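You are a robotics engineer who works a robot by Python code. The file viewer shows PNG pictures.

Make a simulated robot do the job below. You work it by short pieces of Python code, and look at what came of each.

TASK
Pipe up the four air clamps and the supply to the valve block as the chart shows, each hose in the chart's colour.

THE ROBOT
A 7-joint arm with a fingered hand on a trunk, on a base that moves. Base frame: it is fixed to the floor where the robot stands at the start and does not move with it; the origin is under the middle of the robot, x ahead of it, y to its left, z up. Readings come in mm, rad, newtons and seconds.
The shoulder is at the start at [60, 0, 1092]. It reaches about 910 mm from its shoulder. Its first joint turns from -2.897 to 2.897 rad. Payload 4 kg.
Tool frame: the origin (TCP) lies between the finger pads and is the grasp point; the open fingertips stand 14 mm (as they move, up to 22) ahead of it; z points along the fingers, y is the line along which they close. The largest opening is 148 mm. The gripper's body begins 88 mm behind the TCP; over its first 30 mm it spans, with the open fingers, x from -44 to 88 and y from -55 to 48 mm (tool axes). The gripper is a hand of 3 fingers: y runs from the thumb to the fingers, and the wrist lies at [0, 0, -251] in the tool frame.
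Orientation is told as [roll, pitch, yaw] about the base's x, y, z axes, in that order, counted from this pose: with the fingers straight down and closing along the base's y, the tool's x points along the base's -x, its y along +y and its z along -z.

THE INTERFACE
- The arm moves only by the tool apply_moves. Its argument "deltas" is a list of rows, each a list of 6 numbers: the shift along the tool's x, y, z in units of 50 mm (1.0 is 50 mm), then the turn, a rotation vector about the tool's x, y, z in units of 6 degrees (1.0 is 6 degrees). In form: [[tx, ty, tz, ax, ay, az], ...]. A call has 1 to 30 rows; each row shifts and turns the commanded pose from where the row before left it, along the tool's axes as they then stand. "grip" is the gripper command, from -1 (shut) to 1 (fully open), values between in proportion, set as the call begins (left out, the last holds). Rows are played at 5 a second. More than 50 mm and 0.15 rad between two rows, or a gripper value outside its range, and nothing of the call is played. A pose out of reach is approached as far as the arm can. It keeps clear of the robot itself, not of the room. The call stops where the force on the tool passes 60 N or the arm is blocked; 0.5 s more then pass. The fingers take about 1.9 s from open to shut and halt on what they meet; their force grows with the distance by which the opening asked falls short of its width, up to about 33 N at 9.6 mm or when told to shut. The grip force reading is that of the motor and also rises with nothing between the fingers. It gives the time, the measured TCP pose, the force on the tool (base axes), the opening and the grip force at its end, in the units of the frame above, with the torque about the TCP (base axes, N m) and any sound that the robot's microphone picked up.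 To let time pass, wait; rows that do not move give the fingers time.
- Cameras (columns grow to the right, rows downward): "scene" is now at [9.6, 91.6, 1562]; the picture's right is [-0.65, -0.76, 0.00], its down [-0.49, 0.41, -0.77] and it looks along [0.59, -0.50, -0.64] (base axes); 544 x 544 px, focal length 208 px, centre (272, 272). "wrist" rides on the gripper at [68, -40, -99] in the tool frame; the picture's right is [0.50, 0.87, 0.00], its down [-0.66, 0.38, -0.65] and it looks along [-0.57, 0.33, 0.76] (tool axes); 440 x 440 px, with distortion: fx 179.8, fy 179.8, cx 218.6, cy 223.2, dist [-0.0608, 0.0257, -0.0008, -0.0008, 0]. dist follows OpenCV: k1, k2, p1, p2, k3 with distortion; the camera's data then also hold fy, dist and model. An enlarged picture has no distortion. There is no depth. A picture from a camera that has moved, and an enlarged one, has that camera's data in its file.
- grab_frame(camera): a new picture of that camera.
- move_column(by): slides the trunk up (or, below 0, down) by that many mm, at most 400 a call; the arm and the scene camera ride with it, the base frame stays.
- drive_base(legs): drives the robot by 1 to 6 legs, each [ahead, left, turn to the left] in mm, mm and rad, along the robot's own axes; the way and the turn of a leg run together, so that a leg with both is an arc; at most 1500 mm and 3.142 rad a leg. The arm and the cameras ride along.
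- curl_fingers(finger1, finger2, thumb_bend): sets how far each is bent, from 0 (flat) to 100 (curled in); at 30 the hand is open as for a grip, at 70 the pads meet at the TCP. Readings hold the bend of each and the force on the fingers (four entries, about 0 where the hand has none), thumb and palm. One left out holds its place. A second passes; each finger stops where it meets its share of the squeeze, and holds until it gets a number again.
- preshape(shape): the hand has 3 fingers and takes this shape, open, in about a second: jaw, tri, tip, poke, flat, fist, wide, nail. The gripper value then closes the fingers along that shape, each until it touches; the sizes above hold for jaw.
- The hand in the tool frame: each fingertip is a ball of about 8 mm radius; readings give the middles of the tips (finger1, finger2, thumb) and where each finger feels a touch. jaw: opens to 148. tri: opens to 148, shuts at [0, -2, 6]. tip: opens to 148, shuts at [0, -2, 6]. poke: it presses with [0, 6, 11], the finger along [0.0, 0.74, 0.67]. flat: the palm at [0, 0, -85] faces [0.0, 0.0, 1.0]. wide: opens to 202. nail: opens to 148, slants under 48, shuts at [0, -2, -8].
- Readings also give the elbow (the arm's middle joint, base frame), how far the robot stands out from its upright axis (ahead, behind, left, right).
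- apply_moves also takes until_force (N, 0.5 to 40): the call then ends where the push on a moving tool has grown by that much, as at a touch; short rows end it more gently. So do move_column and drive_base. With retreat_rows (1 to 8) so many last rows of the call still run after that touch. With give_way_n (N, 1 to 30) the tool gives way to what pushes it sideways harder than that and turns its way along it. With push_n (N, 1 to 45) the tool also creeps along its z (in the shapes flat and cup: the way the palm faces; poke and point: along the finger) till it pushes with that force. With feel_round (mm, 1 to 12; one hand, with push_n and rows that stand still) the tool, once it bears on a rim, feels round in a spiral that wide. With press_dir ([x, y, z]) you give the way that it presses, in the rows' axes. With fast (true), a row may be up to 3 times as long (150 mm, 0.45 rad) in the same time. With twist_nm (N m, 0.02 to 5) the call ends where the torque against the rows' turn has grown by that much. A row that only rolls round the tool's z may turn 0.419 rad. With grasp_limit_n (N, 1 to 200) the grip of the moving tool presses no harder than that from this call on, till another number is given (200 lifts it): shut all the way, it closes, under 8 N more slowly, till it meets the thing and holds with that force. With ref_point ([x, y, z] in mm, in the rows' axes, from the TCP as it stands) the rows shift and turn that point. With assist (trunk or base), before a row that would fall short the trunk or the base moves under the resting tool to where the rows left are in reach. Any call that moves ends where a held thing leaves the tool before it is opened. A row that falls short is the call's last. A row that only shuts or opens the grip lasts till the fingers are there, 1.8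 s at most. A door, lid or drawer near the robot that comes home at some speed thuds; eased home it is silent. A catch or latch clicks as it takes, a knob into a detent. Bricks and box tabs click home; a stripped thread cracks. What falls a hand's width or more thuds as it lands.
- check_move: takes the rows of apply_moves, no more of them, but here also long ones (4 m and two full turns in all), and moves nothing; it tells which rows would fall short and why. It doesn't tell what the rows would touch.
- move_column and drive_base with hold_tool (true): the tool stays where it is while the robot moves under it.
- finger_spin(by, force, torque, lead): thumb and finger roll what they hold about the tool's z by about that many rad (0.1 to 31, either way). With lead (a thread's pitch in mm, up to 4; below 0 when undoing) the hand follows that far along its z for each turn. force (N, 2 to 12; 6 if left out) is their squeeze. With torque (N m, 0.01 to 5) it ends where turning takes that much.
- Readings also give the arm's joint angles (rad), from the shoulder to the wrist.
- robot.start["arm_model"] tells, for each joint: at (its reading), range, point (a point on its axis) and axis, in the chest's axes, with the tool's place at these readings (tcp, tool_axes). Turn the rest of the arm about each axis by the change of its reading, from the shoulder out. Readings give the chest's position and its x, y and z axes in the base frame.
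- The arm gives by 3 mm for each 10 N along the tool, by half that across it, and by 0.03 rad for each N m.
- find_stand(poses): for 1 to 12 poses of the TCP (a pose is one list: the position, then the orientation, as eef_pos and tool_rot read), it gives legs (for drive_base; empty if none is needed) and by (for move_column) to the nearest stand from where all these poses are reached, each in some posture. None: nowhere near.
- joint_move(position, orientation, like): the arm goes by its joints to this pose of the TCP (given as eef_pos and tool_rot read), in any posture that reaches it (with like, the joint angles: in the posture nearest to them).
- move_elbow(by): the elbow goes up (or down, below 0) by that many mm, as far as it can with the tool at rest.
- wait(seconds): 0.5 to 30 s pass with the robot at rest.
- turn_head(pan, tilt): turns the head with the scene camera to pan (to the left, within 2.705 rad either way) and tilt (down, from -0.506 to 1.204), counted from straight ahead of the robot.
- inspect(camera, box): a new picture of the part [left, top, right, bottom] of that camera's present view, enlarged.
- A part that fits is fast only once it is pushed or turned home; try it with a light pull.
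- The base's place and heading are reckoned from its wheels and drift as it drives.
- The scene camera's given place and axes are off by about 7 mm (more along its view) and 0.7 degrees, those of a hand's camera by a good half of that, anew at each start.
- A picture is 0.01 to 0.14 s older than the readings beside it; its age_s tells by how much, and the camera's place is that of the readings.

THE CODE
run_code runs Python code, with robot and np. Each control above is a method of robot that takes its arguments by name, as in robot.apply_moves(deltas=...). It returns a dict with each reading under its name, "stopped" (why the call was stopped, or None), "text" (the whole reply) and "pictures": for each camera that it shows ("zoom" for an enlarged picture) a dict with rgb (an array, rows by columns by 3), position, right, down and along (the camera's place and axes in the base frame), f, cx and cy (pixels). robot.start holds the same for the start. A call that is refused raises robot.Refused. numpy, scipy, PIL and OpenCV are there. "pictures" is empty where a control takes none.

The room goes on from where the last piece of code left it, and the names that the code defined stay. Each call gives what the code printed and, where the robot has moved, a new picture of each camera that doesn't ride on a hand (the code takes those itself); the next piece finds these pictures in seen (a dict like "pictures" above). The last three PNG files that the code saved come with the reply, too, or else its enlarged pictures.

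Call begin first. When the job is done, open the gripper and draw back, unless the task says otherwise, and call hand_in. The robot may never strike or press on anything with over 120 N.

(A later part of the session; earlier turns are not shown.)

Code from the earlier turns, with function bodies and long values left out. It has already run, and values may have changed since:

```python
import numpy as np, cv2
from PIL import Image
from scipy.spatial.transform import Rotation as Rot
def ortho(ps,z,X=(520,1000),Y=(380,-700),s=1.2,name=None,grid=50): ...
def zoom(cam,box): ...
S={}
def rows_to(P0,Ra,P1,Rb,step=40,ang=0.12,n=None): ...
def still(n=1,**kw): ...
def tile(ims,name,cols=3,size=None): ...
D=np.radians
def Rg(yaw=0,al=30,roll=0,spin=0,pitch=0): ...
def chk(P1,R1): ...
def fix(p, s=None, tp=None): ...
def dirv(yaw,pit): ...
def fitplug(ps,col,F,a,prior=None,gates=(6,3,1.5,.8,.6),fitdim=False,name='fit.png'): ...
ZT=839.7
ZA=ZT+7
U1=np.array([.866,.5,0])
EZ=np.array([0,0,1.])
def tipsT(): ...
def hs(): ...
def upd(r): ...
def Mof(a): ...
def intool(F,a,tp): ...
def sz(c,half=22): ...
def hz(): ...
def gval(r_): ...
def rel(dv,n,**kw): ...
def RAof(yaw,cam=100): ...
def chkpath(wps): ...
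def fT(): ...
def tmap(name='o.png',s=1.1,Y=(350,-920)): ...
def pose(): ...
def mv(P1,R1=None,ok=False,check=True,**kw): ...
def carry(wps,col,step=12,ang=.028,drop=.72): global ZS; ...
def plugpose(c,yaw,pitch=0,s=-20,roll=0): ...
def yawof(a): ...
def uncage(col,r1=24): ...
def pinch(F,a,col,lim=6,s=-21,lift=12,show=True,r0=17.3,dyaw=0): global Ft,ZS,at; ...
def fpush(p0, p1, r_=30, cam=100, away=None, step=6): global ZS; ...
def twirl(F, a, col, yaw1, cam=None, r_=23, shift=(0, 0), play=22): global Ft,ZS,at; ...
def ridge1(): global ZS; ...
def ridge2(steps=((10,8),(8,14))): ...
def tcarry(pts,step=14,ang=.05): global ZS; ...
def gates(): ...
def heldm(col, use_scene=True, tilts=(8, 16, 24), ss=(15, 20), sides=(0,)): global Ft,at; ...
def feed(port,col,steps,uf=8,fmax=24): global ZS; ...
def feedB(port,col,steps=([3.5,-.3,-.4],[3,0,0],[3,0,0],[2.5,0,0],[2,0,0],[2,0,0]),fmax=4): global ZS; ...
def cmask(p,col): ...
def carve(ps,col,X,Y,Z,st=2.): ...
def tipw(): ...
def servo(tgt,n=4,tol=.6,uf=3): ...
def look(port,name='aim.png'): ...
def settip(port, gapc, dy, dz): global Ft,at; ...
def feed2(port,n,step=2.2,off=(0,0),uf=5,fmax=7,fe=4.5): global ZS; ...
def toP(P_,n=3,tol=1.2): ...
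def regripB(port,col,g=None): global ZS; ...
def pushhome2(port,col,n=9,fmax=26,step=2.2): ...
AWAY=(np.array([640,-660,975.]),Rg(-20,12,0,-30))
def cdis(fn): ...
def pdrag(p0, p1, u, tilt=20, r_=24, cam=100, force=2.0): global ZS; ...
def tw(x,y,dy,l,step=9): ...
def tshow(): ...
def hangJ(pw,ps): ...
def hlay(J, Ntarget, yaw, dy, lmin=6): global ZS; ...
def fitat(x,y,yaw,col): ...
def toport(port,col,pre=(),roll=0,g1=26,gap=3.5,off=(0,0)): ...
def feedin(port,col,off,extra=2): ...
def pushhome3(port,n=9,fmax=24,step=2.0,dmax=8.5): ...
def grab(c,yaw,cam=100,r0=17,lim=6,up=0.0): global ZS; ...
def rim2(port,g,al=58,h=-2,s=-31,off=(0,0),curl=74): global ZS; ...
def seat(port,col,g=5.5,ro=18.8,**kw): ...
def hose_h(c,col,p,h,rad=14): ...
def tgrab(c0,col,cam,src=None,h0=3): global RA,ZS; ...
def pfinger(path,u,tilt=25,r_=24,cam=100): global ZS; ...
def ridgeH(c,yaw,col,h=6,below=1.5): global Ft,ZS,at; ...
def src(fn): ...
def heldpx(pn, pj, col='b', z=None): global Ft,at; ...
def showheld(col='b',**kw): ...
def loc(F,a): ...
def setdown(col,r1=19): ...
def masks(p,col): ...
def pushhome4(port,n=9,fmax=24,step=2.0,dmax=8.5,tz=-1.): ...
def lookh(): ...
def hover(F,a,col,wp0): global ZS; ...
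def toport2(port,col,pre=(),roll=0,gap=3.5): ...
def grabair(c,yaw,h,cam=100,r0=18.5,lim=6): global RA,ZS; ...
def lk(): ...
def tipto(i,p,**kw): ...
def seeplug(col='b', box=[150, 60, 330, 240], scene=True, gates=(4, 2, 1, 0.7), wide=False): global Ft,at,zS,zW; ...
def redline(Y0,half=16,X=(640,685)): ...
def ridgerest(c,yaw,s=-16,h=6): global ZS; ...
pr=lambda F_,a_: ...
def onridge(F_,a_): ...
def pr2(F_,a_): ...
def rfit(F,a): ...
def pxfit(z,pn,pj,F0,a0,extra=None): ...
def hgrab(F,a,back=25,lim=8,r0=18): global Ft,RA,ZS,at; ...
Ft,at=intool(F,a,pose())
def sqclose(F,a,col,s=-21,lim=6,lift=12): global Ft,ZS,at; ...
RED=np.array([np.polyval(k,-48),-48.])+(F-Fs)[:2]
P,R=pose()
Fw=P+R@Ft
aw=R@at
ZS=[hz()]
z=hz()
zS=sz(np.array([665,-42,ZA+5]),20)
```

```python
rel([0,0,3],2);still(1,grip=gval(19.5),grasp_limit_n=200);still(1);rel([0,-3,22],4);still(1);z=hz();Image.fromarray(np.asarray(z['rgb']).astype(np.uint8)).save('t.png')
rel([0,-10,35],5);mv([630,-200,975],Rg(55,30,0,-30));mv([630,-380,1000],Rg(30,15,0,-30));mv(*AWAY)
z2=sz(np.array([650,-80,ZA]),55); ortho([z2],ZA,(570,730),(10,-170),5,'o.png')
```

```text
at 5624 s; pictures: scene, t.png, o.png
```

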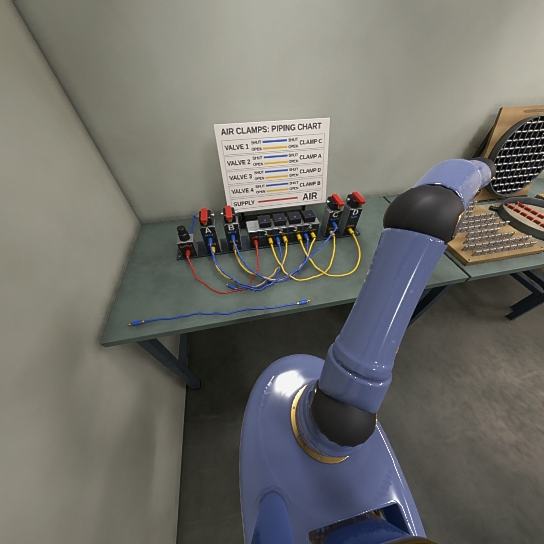

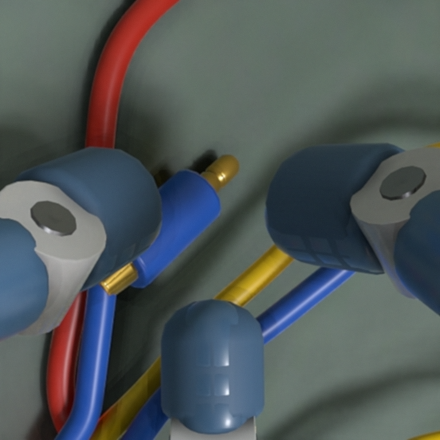

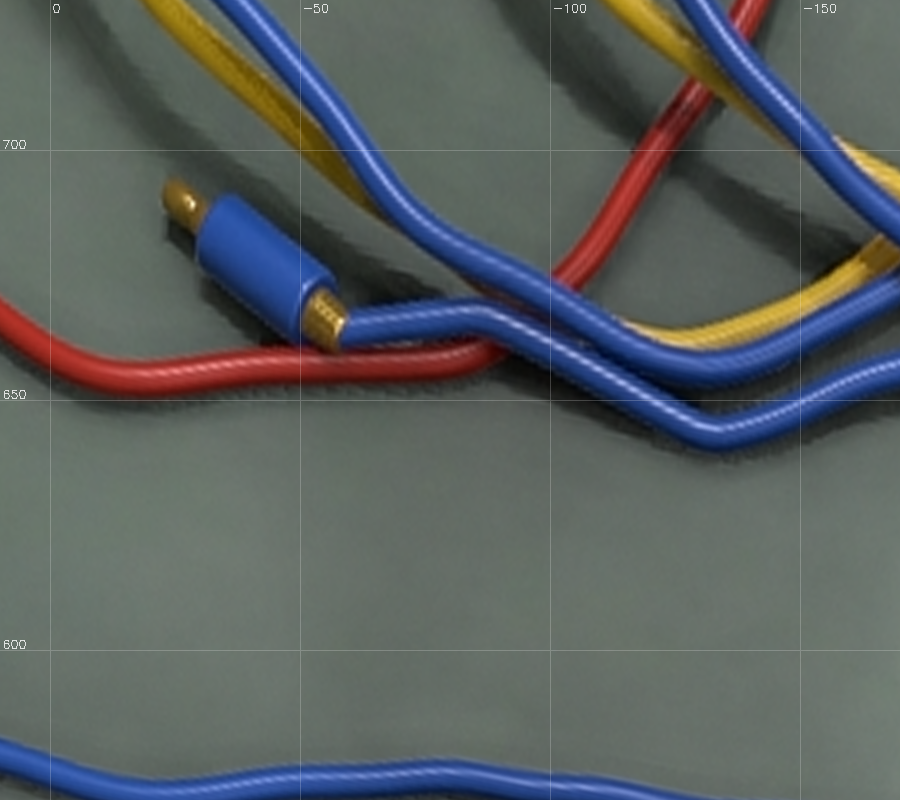

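```python
c_,d_=hose_h(np.array([575.,-85]),'b',[sz(np.array([580,-85,ZA]),25)],3,9);print(c_,d_)
mv([620,-400,985],RAof(90,100))
pdrag(c_+[-1.5,0],c_+[26,0],(0,-1))
mv([620,-300,985],RAof(90,100));mv(*AWAY)
z2=sz(np.array([630,-130,ZA]),110);ortho([z2],ZA-3,(540,730),(60,-340),3,'o.png')
```

```text
[576.219 -85.181] [0.147 0.989]
tips [[-0.5, 19.1, -13.5], [20.8, -12.4, -2.6], [-21.1, -13.4, -1.3]] 0
down [573.1 -87.3 854.1] 14.4 [0.1, 0.0, 0.0, 0.0, 0.0, 0.0] [ 0.4 -0.5  1.9]
[586.  -86.6 854.4] [0.0, 0.0, 0.1, 0.1, 0.0, 0.0] [-1.5 -1.   1.7]
[601.  -88.3 853. ] [0.1, 0.0, 0.0, 0.1, 0.1, 0.1] [-2.   0.1  4.8]
at 5642 s; pictures: scene, t.png, o.png
```

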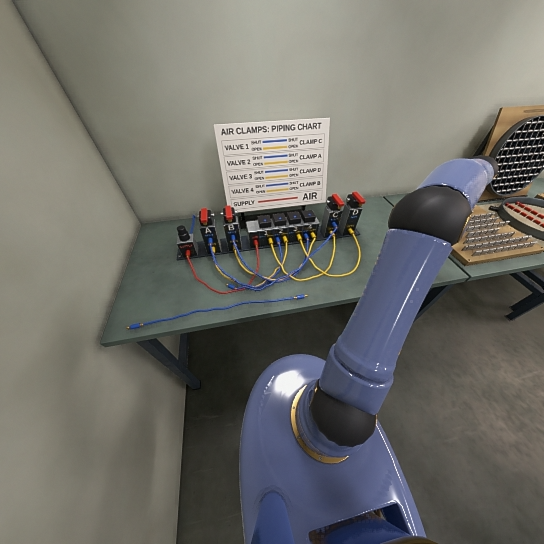

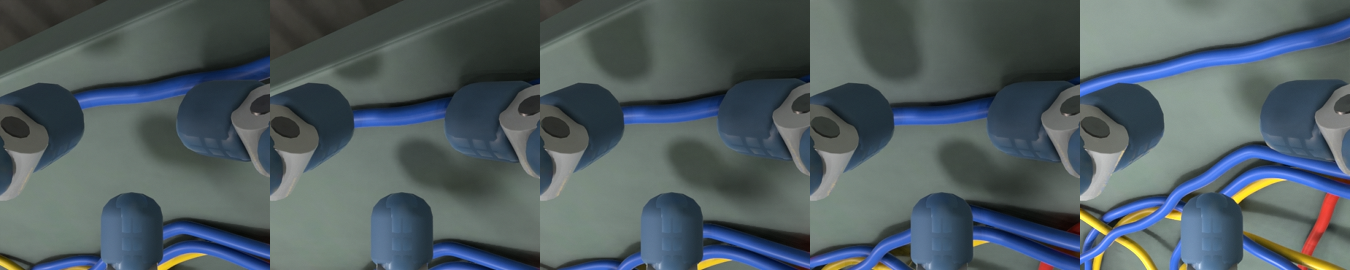

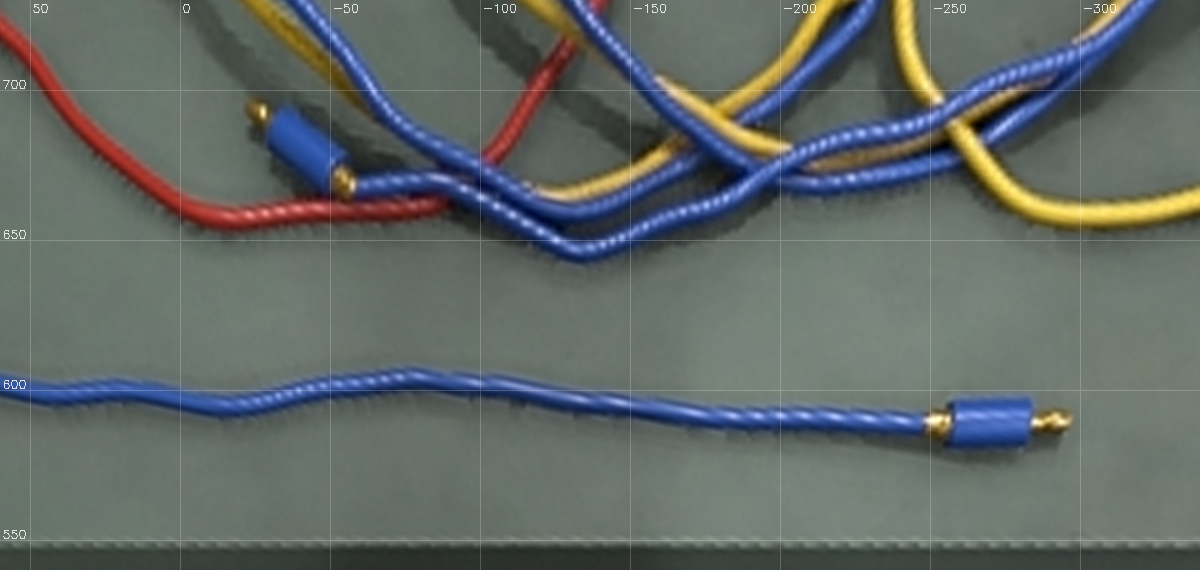

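```python
mv([630,-400,985],RAof(90,100))
pdrag(np.array([645.5,-134]),np.array([622.,-160]),(-0.6,-0.8))
mv([620,-300,985],RAof(90,100));mv(*AWAY)
z2=sz(np.array([640,-110,ZA]),80);ortho([z2],ZA-2,(560,730),(20,-260),4,'o.png')
```

```text
tips [[13.1, 16.5, -13.2], [8.2, -23.3, -2.0], [-25.0, 1.9, -1.3]] 0
down [ 642.7 -133.5  853.4] 13.7 [0.1, 0.0, 0.0, 0.0, 0.1, 0.0] [-0.5  0.9  1.8]
[ 631.6 -146.   854.4] [0.0, 0.1, 0.1, 0.0, 0.0, 0.0] [-0.3  0.3  2.7]
[ 619.6 -159.6  853.2] [0.1, 0.0, 0.0, 0.0, 0.0, 0.0] [1.1 2.  5.2]
at 5659 s; pictures: scene, t.png, o.png
```

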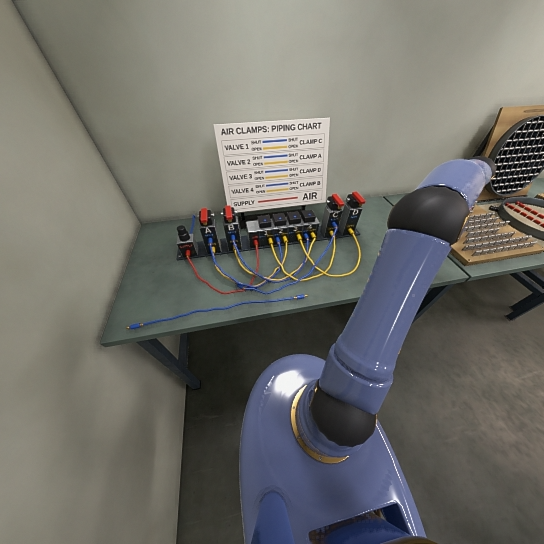

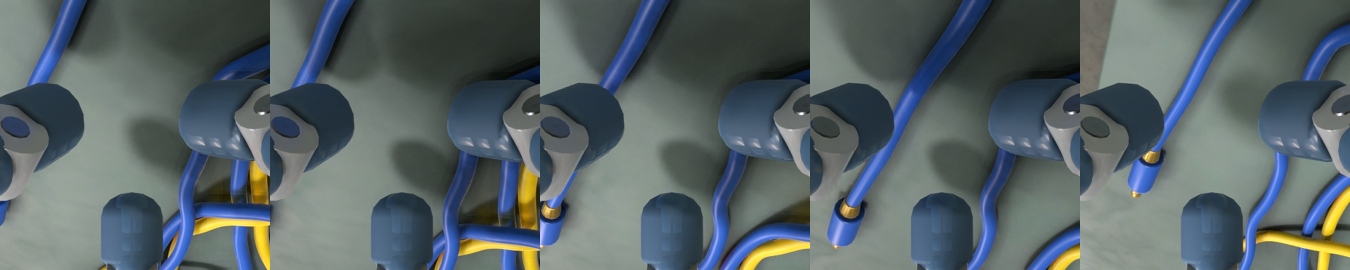

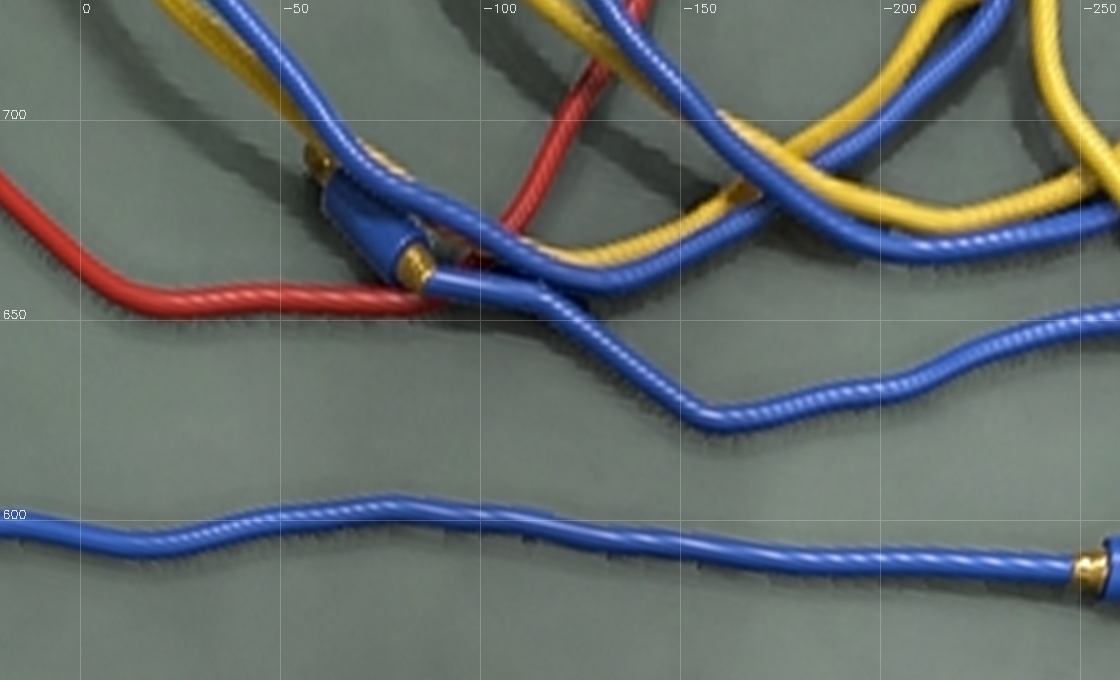

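```python
print(pose())
zs=tmap(Y=(350,-1000),s=1.0)
```

```text
(array([ 641.354, -659.108,  973.7  ]), array([[ 0.967,  0.167,  0.191],
       [ 0.182, -0.981, -0.064],
       [ 0.177,  0.096, -0.979]]))
at 5659 s; pictures: o.png
```

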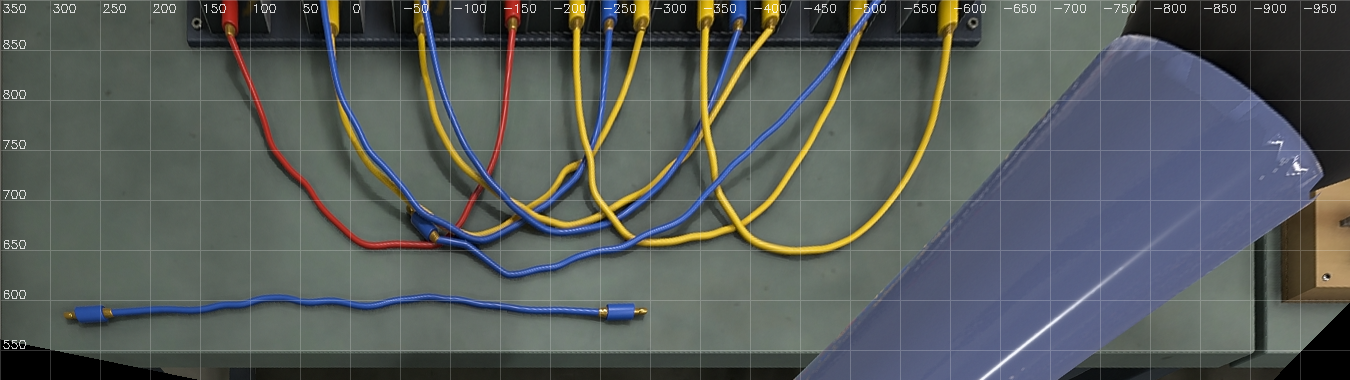

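```python
z2=sz(np.array([650,-110,ZT]),40); ortho([z2],ZA,(550,760),(20,-260),4,'o.png')
```

```text
at 5659 s; pictures: o.png
```

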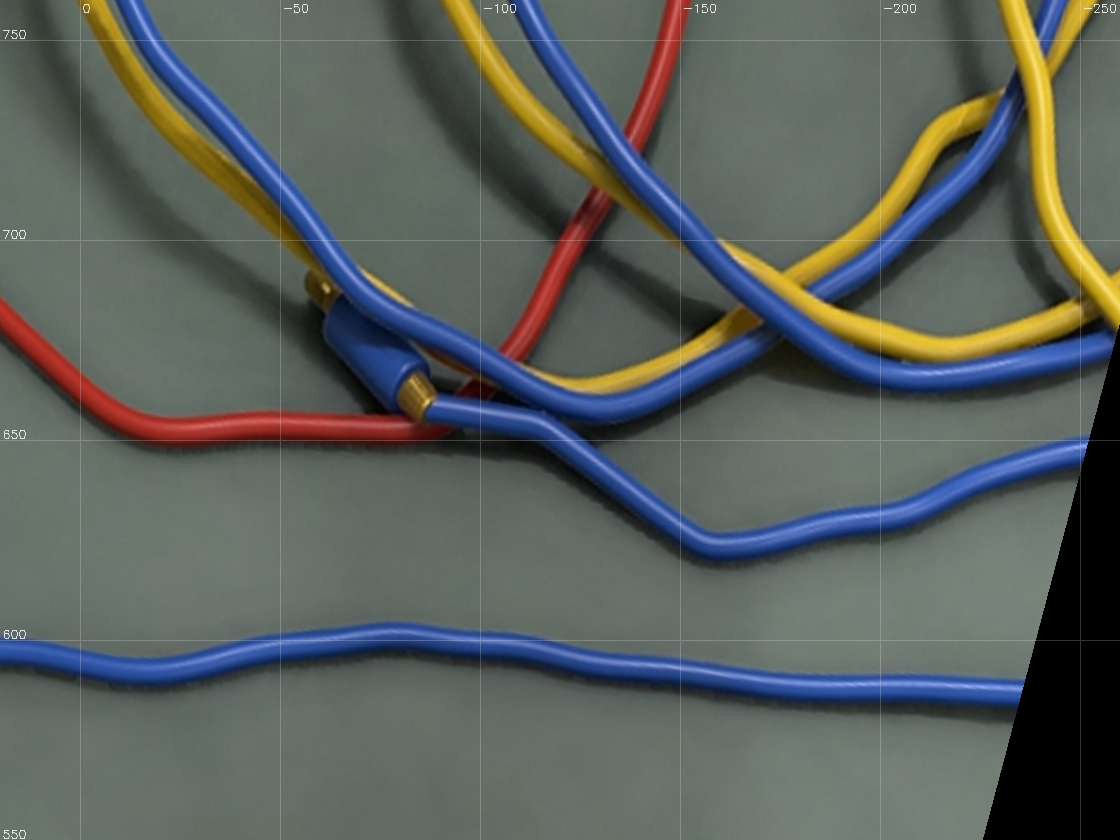

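```python
s_=sz(np.array([626,-172,ZT]),22); mv([630,-380,985],RAof(90,100)); c=tgrab((626,-174),'b',100,src=s_,h0=3)
tile([z_['rgb'] for z_ in ZS],'t.png',2,440)
```

```text
[(3, 1.9), (5, 0.1), (7, 1.8), (9, 3.6), (11, 5.5), (13, 7.3), (16, 9.8), (20, 12.6)]
hose [ 626.6 -173.8] 103.7 height 5
down [ 1.4 -1.2  1.1] [[13.0, 7.7, 14.3], [-12.6, 7.8, 15.0], None] [-0.8  0.4  4.2]
[68.0, 69.0, 70.0] [2.5, 2.3, 0.0, 0.0, 0.1, 0.0] [-0.8 -1.1  9.9] [ 2.4 -1.5  2. ]
at 5674 s; pictures: scene, t.png
```

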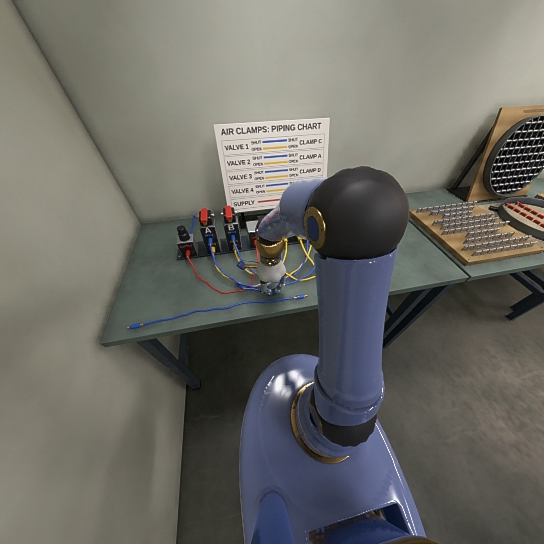

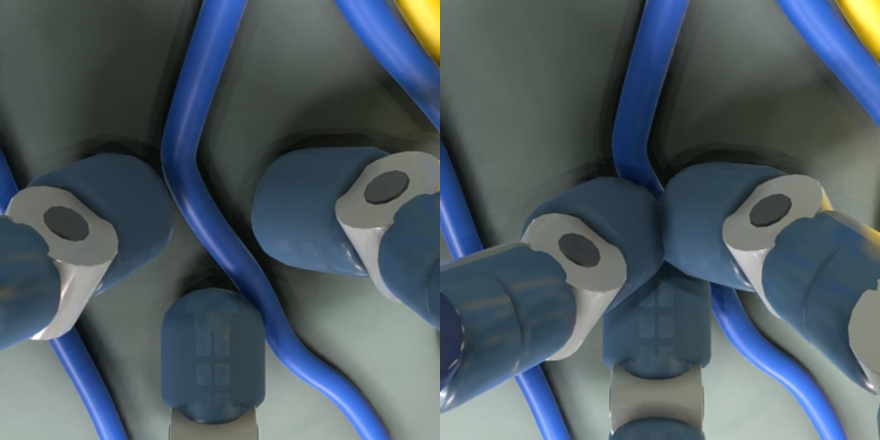

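```python
ZS=[]
tw(626,-176,0,12,4); tw(620,-182,0,28,5)
tile([z_['rgb'] for z_ in ZS],'t.png',2,440); print(S['bend'],S['finger forces'])
```

```text
[ 626 -176    0   12] [-0.3 -0.4 -0.9] 6.0
[ 620 -182    0   28] [-0.1  0.4 -0.4] 5.5
[69.0, 70.0, 70.0] [0.0, 0.1, 0.1, 0.0, 0.0, 0.0]
at 5676 s; pictures: scene, t.png
```

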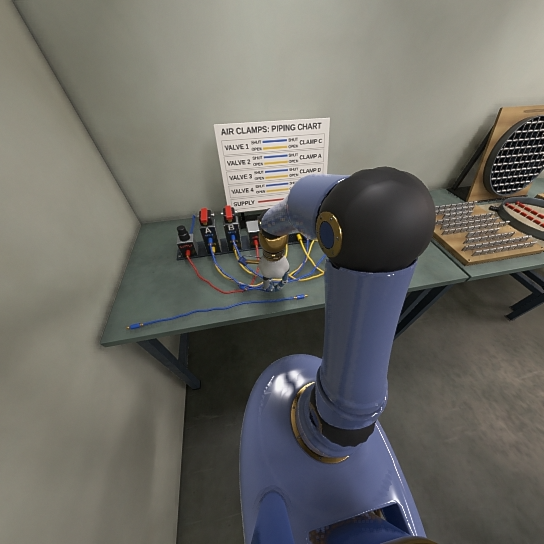

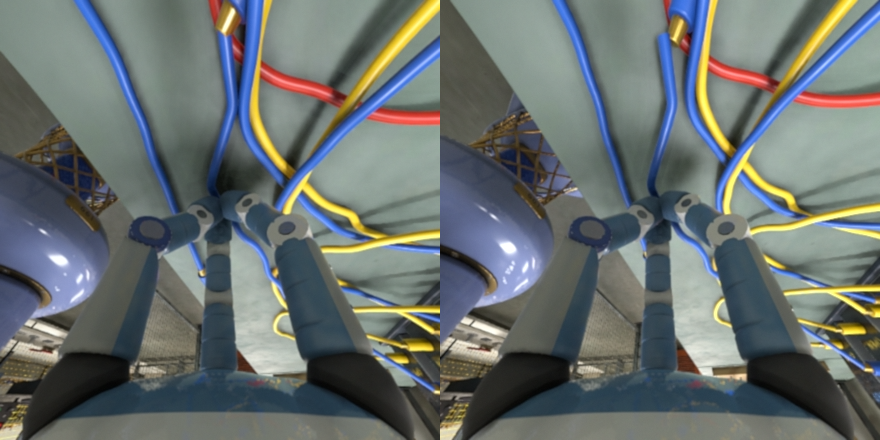

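```python
still(2)
zW=fix(zoom('wrist',[160,0,300,140])); zS=sz(np.array([650,-100,ZT+10]),30)
tile([zW['rgb'],zS['rgb']],'t.png',2,544); print(fT(),S['finger forces'],S['bend'])
```

```text
[ 0.3  0.2 -0.8] [0.1, 0.0, 0.0, 0.1, 0.0, 0.0] [69.0, 70.0, 70.0]
at 5677 s; pictures: scene, t.png
```

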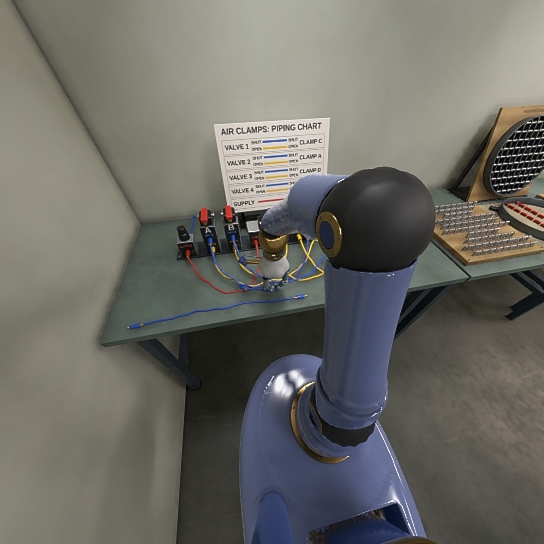

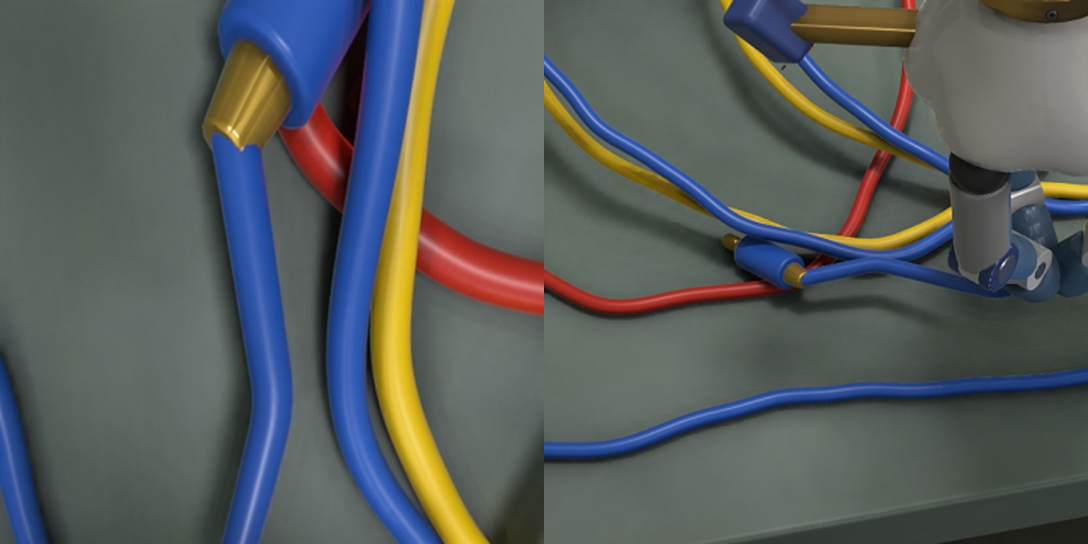

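```python
ZS=[]
tw(612,-192,0,50,5); tw(604,-198,0,75,5); tw(604,-195,0,105,6); still(2)
zW=fix(zoom('wrist',[120,0,340,220])); zS=sz(np.array([625,-140,ZT+50]),40)
tile([zW['rgb'],zS['rgb']],'t.png',2,544); print(fT(),S['finger forces'],S['bend'])
```

```text
[ 612 -192    0   50] [-0.4  0.8 -0.5] 5.7
[ 604 -198    0   75] [-0.5 -0.6  0.1] 6.1
[ 604 -195    0  105] [0.2 0.3 0.1] 6.2
[ 0.  -0.3 -0.5] [0.0, 0.0, 0.1, 0.1, 0.0, 0.0] [70.0, 70.0, 70.0]
at 5683 s; pictures: scene, t.png
```

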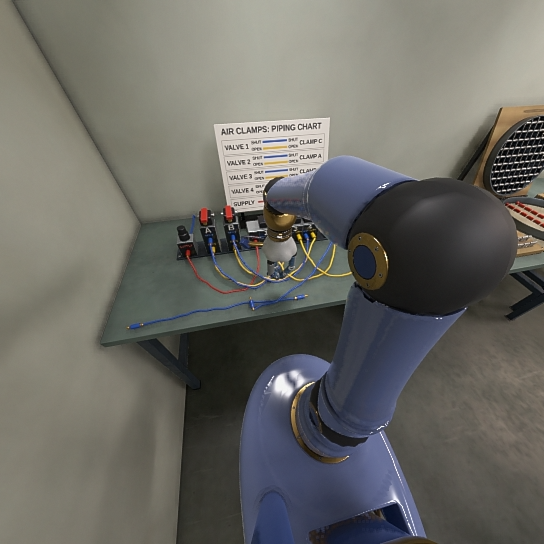

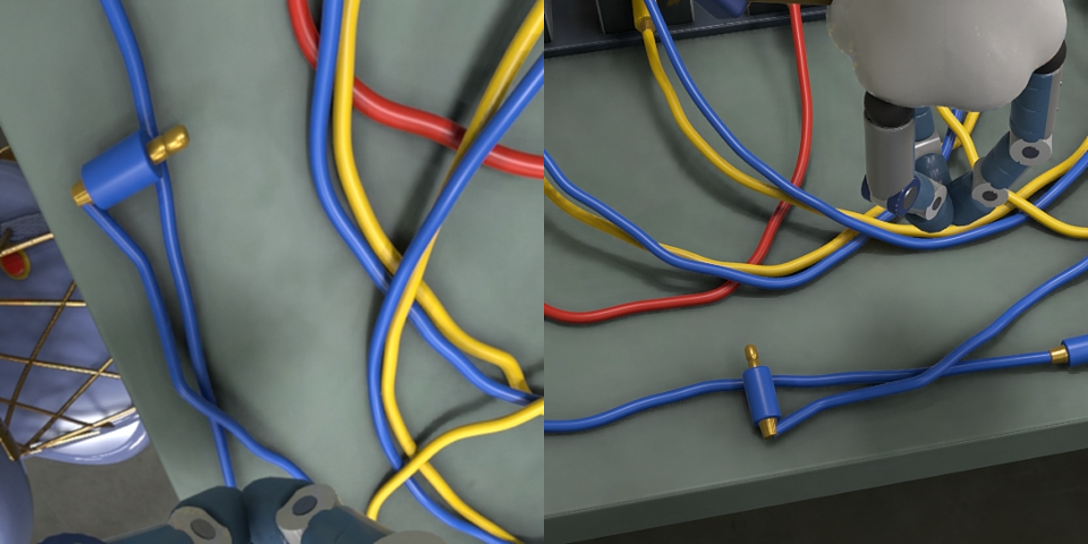

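```python
still(1,grip=gval(20),grasp_limit_n=200); mv([630,-380,985],RAof(90,100)); still(1)
z2=sz(np.array([605,-120,ZT]),34); ortho([z2],ZA,(540,700),(0,-260),4,'o.png')
z3=sz(np.array([598,-90,ZT+5]),12); Image.fromarray(z3['rgb']).resize((600,600)).save('t.png')
```

```text
at 5689 s; pictures: scene, o.png, t.png
```

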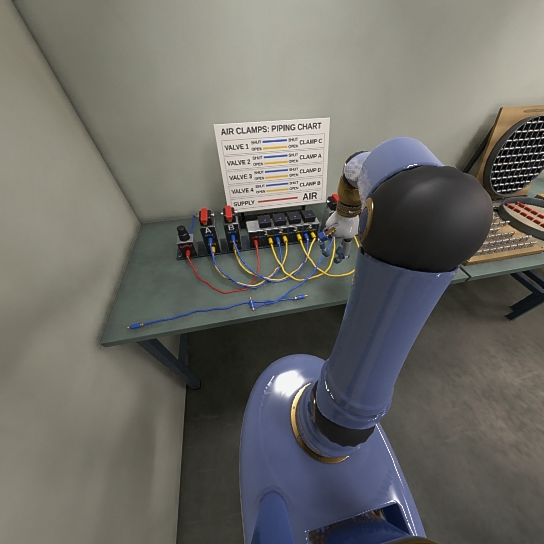

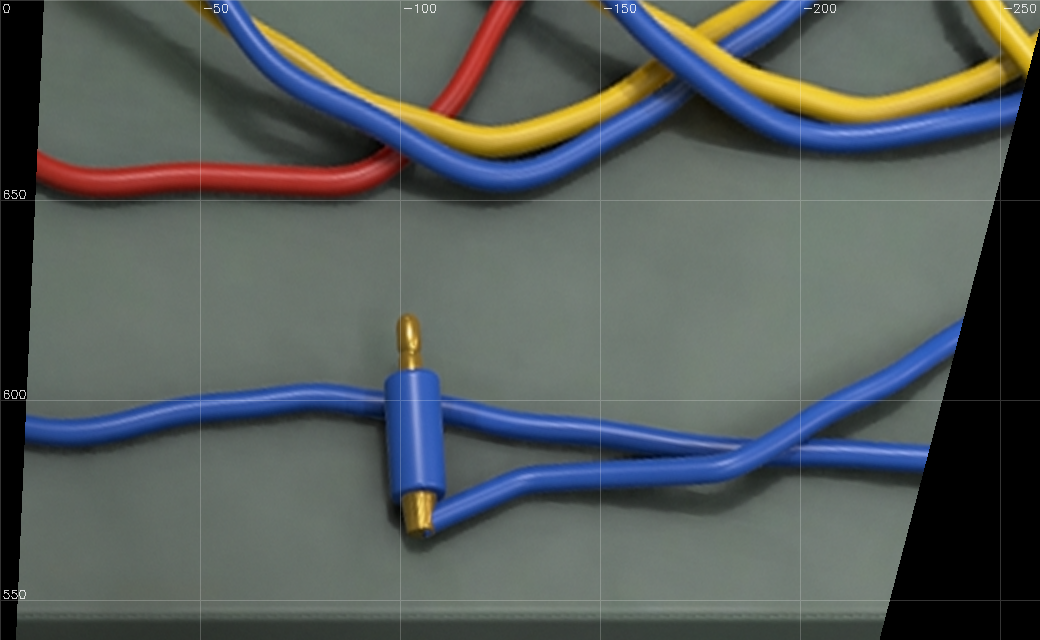

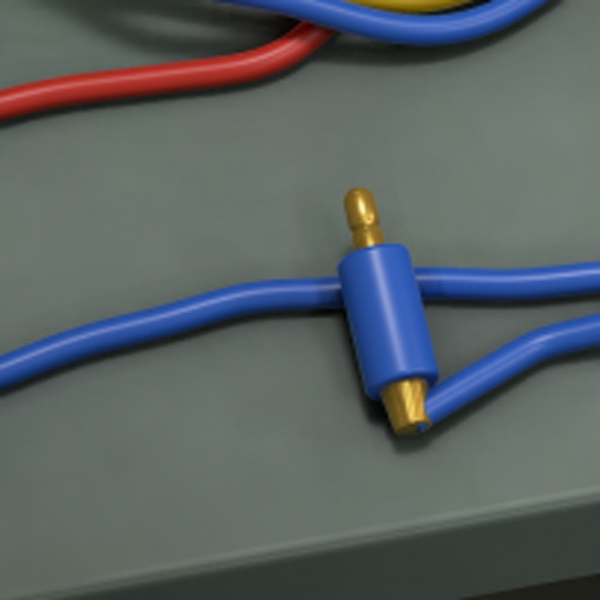

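```python
a=dirv(D(3),D(15));F=np.array([602,-102.5,ZT+13.5])
def rimprior(F_,a_): 
    return np.r_[((F_-26*a_)[2]-7*np.sqrt(1-a_[2]**2)-ZT)/.3,(a_[2]-np.sin(D(15)))/.06]
F,a,inf=fitplug([z3],'b',F,a,prior=rimprior,gates=(3,1.5,.8),name=None);print(F.round(1),yawof(a),np.degrees(np.arcsin(a[2])),inf['n'],inf['rms']);i0=inf['ims'][0]
ah=dirv(D(yawof(a)),0);c=F-18*a
R_=Rg(yawof(a),17,0,-30);P_=np.r_[c[:2],ZT+8]-R_@(-17.3/2*U1+6*EZ)
print(chkpath([([640,-250,985],Rg(0,10,0,-30)),(P_+[0,0,70],R_),(P_+[0,0,25],R_),(P_,R_)]))
Image.fromarray(i0).resize((500,500)).save('fit.png')
```

```text
[ 600.8 -102.8  852.7] 4.052010315283614 13.936651357098958 [238] 0.213
every row is in reach
at 5689 s; pictures: scene, fit.png
```

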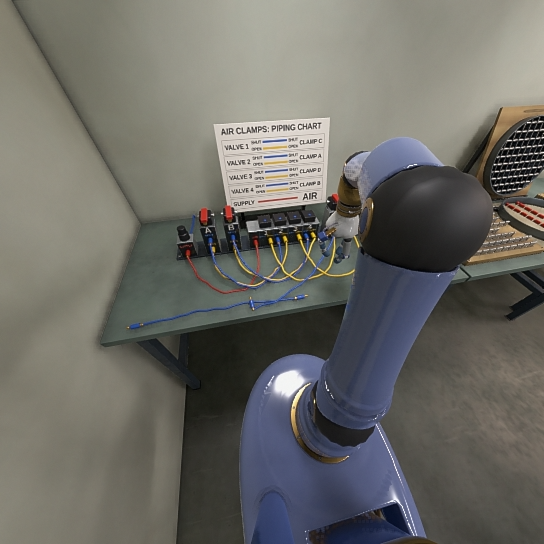

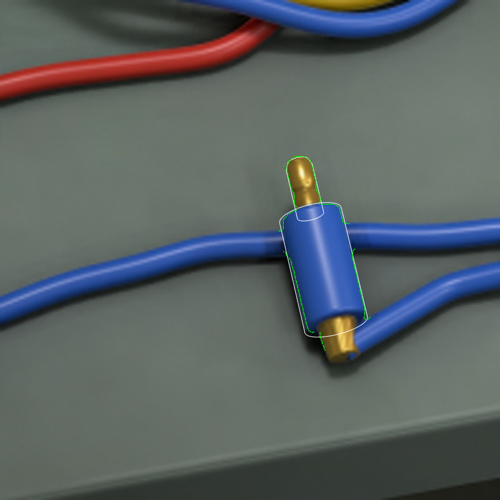

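```python
for tl in (25,30,35,44,58):
    R_=Rg(yawof(a),tl,0,-30);P_=np.r_[c[:2],ZT+8]-R_@(-17.3/2*U1+6*EZ)
    P,R=pose();rows=[]
    for P1,R1 in [([640,-250,985],Rg(0,10,0,-30)),(P_+[0,0,70],R_),(P_,R_)]:
        P1=np.array(P1,float);rows+=rows_to(P,R,P1,R1,150,0.45);P,R=P1,R1
    print(tl,robot.check_move(deltas=rows)['text'][:600]);print()
print({k:S[k] for k in S if k not in('pictures','text')})
```

```text
25 every row is in reach
fingertips at the last pose, as now bent (base frame): [[521.0, -333.0, 861.0], [489.0, -341.0, 848.0], [500.0, -308.0, 848.0]]

30 every row is in reach
fingertips at the last pose, as now bent (base frame): [[520.0, -333.0, 864.0], [489.0, -341.0, 848.0], [500.0, -308.0, 848.0]]

35 would fall short: row 6 (row 6: joint 4 at its end (1 is at the shoulder); short by 51.0 mm and 0.0 rad; the last pose is in reach with the trunk moved by -100.0 mm; with assist the robot looks for a place from which the rows are in reach)
fingertips at the last pose, as now bent (base frame): [[519.0, -332.0, 866.0], [489.0, -341.0, 848.0], [500.0, -308.0, 848.0]]

44 would fall short: row 5, 6 (row 5: joint 4 at its end (1 is at the shoulder); short by 31.0 mm and 0.122 rad; the last pose is in reach with the trunk moved by -150.0 mm; with assist the robot looks for a place from which the rows are in reach)
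fingertips at the last pose, as now bent (base frame): [[516.0, -331.0, 869.0], [490.0, -341.0, 848.0], [500.0, -308.0, 848.0]]

58 would fall short: row 5, 6 (row 5: joint 4 at its end (1 is at the shoulder); short by 65.0 mm and 0.332 rad; the last pose is in reach with the trunk moved by -200.0 mm; with assist the robot looks for a place from which the rows are in reach)
fingertips at the last pose, as now bent (base frame): [[511.0, -329.0, 874.0], [490.0, -341.0, 848.0], [501.0, -308.0, 848.0]]

{'stopped': None, 'time': 5688.8, 'eef_pos': [433.4, -592.6, 984.7], 'tool_rot': [-0.004, -0.002, -1.97], 'force': [0.5, -0.6, -0.5], 'mean force': [0.15, 0.03, 0.28], 'moment': [0.02, 0.0, 0.01], 'gripper_width': 22.5, 'grasp_force': 0.0, 'shape': 'jaw', 'bend': [63.0, 64.0, 64.0], 'finger forces': [0.1, 0.0, 0.0, 0.0, 0.0, 0.0], 'fingertips': [[19.1, 9.7, 6.3], [-16.4, 10.3, 5.9], [-0.7, -19.7, 6.3]], 'joint angles': [0.213, 0.173, -0.178, 1.766, 0.03, 1.21, -0.4], 'elbow': [213.7, -366.7, 1320.0], "joints allow a turn about the tool's z of": [3.491, -2.618], 'trunk travel left (down, up)': [-427.0, 163.0], 'robot x, y, heading': [84.8, -288.8, -0.402], 'stands out': [490.0, 315.0, 324.0, 297.0], 'chest position': [86.6, -285.4, 992.4], 'chest axes': [[0.9216, -0.3882, 0.0], [0.3882, 0.9216, 0.0], [0.0, 0.0, 1.0]], 'head pan, tilt': [-0.201, 0.852]}
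at 5689 s; pictures: scene
```

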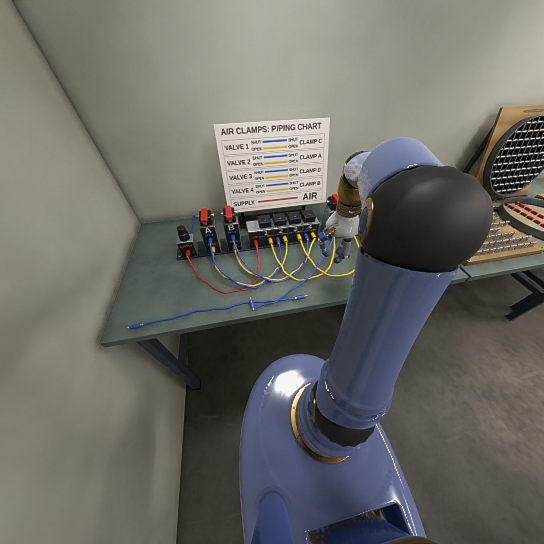

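```python
TL=25
def pose2(F,a,tl,s=-18,r_=17.3,z=None):
    c=F+s*a;R_=Rg(yawof(a),tl,0,-30);return np.r_[c[:2],ZT+8 if z is None else z]-R_@(-r_/2*U1+6*EZ),R_
P_,R_=pose2(F,a,TL)
still(1,grip=gval(20.5),grasp_limit_n=200)
mv([640,-250,985],Rg(0,10,0,-30));mv(P_+[0,0,70],R_);upd(robot.curl_fingers(finger1=54));mv(P_+[0,0,24],R_);still(1);hs()
w=hz();F1,a1,inf=fitplug([w],'b',F,a,prior=lambda F_,a_:np.r_[((F_-26*a_)[2]-7*np.sqrt(1-a_[2]**2)-ZT)/.3,(a_[2]-a[2])/.03,(F_-F)/3],gates=(3,1.5,.8),name=None)
print(F1.round(1),yawof(a1),np.degrees(np.arcsin(a1[2])),inf['n'],inf['rms'],loc(F1,a1));Image.fromarray(inf['ims'][0]).resize((640,640)).save('fit.png')
```

```text
bend [54.0, 64.0, 64.0] ff [0.0, 0.0, 0.0, 0.0, 0.0, 0.0] gf 0.0 tips [[31.5, 18.2, 6.3], [-16.4, 10.3, 5.9], [-0.7, -19.7, 6.3]] touch None
[ 600.  -102.7  852.2] 3.067048876015203 12.669364284766422 [156] 0.2 [[33.7, 2.6, 31.3], [-10.5, -15.3, 21.9], [-12.3, 18.6, 21.4]]
at 5695 s; pictures: scene, fit.png
```

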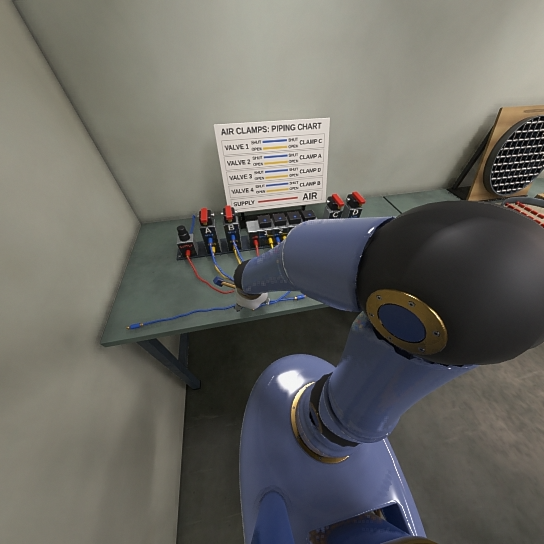

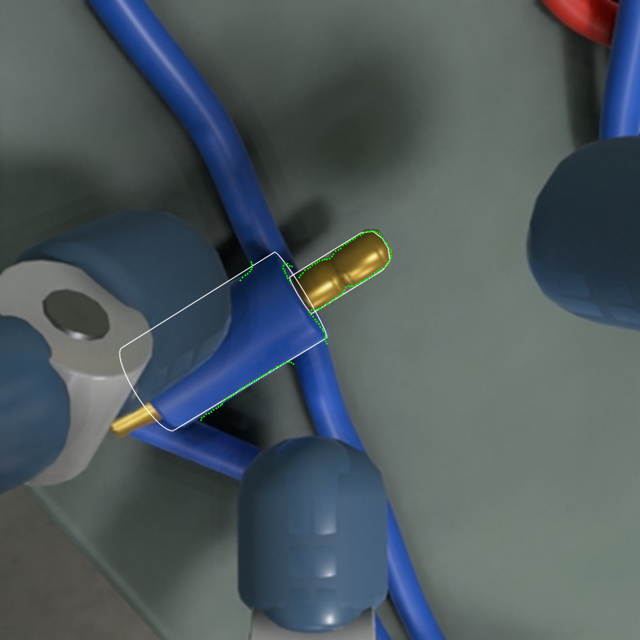

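```python
F,a=F1,a1
P_,R_=pose2(F,a,TL,s=-14.5,r_=20.0);R_=Rot.from_rotvec(a*D(1.0)).as_matrix()@R_
def center(F,a,s=-14.5):
    t=tipsT()[1:].mean(0);e=(F+s*a)-t;e[2]=0;return e
mv(P_+[0,0,12],R_,step=3,ang=.03,until_force=3);still(1);e=center(F,a);print(e.round(1));rel(e*.8+[0,0,-3],2);still(1);ZS=[hz()];print(loc(F,a),(tipsT()[:,2]-ZT).round(1))
for i in range(10):
    e=center(F,a);rel([np.clip(e[0]*.5,-.8,.8),np.clip(e[1]*.5,-.8,.8),-1.5],2);still(1);ff=S['finger forces']
    if max(ff[1],ff[4])>.7 or fT()[2]>2.2 or min(ff[1],ff[4])>.3: break
print('down',i,S['finger forces'],loc(F,a),(tipsT()[:,2]-ZT).round(1),fT(),S.get('touch'));ZS.append(hz())
tile([z_['rgb'] for z_ in ZS],'t.png',2,440)
```

```text
[1.8 0.6 0. ]
[[31.5, 0.0, 18.5], [-12.8, -17.3, 8.9], [-14.4, 16.5, 8.5]] [37.5 18.3 17.7]
down 5 [0.0, 0.1, 0.1, 0.0, 2.4, 0.1] [[29.9, 0.6, 9.9], [-14.5, -16.7, 0.2], [-14.7, 16.7, 0.1]] [28.7  9.6  9.4] [ 0.6 -0.1  3.7] [None, None, [-4.6, -21.8, 14.9]]
at 5704 s; pictures: scene, t.png
```

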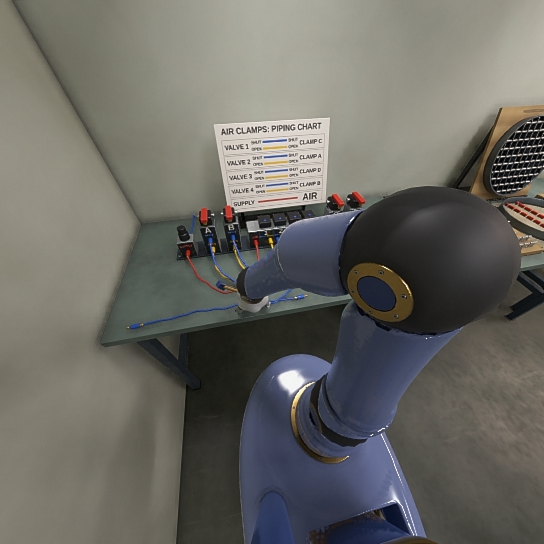

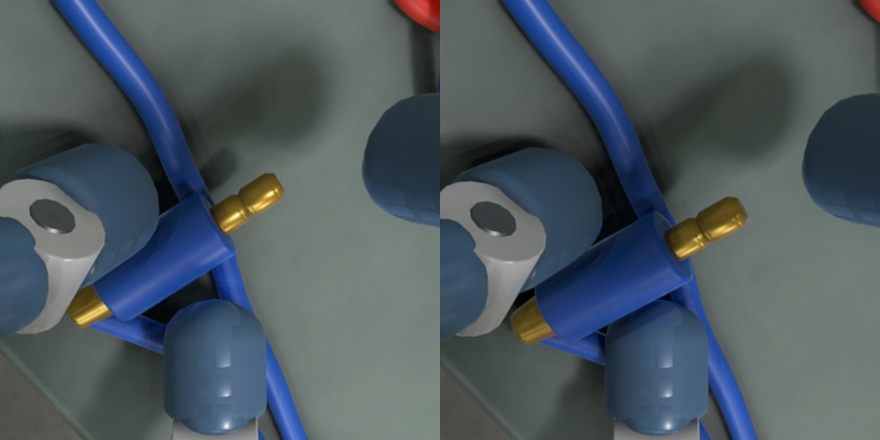

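```python
still(1,grasp_limit_n=6);upd(robot.curl_fingers(finger2=72,thumb_bend=72));still(1);hs();print(loc(F,a),fT());ZS=[hz()]
Ft,at=intool(F,a,pose())
rel([0,0,12],5);still(1);hs();ZS.append(hz())
tile([z_['rgb'] for z_ in ZS],'t.png',2,440)
```

```text
bend [54.0, 65.0, 67.0] ff [0.1, 1.8, 0.1, 0.1, 2.1, 0.0] gf 2.0 tips [[31.5, 18.2, 6.3], [-14.3, 9.0, 7.3], [-0.6, -14.5, 5.6]] touch [None, [-10.2, 3.3, 9.0], [-3.9, -10.9, 8.9]]
[[29.6, 0.5, 9.7], [-13.3, -14.7, -1.0], [-13.8, 12.5, 1.0]] [-0.7 -0.7  3. ]
bend [54.0, 65.0, 67.0] ff [0.0, 1.5, 0.0, 0.1, 1.4, 0.0] gf 1.2 tips [[31.5, 18.2, 6.3], [-14.3, 8.1, 6.9], [0.3, -14.4, 6.9]] touch [None, [-10.9, 3.0, 6.6], [-4.3, -9.6, 5.2]]
at 5708 s; pictures: scene, t.png
```

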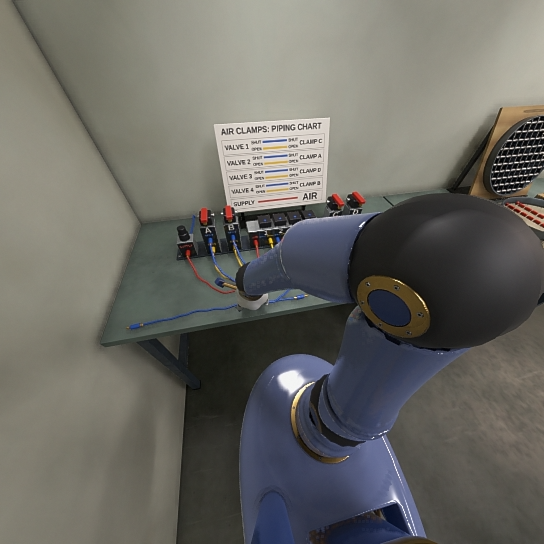

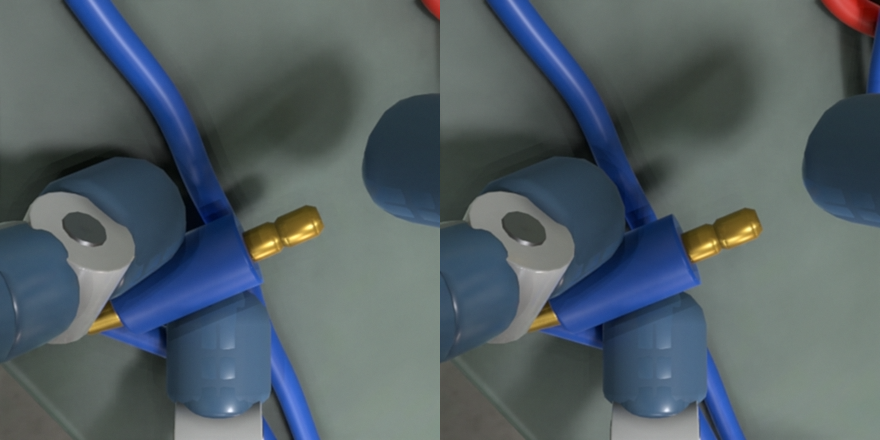

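```python
showheld('b',gates=(3,1.5,.8,.6),sa=.15)
def hold2(c,yaw,pitch,s=-21.5):
    P,R=pose();aw=R@at;R1=Mof(dirv(D(yaw),D(pitch)))@Mof(aw).T@R;return np.array(c,float)-R1@(Ft+s*at),R1
P1,R1=hold2((602,-88,ZT+21),46,0);print(chk(P1,R1))
```

```text
contacts s [-14.8 -14.6] Ft [ 5.   2.6 10.6] axis [0.801 0.076 0.594] tilt to z 73.6 [60] 0.163
F [ 602.  -102.1  864. ] yaw 8.0 pitch 8.8 [[28.2, -2.4, 12.8], [-15.5, -13.2, -0.4], [-12.1, 13.4, -0.1]] [0.0, 1.5, 0.0, 0.1, 1.4, 0.0]
every row is in reach
at 5708 s; pictures: scene, o.png
```

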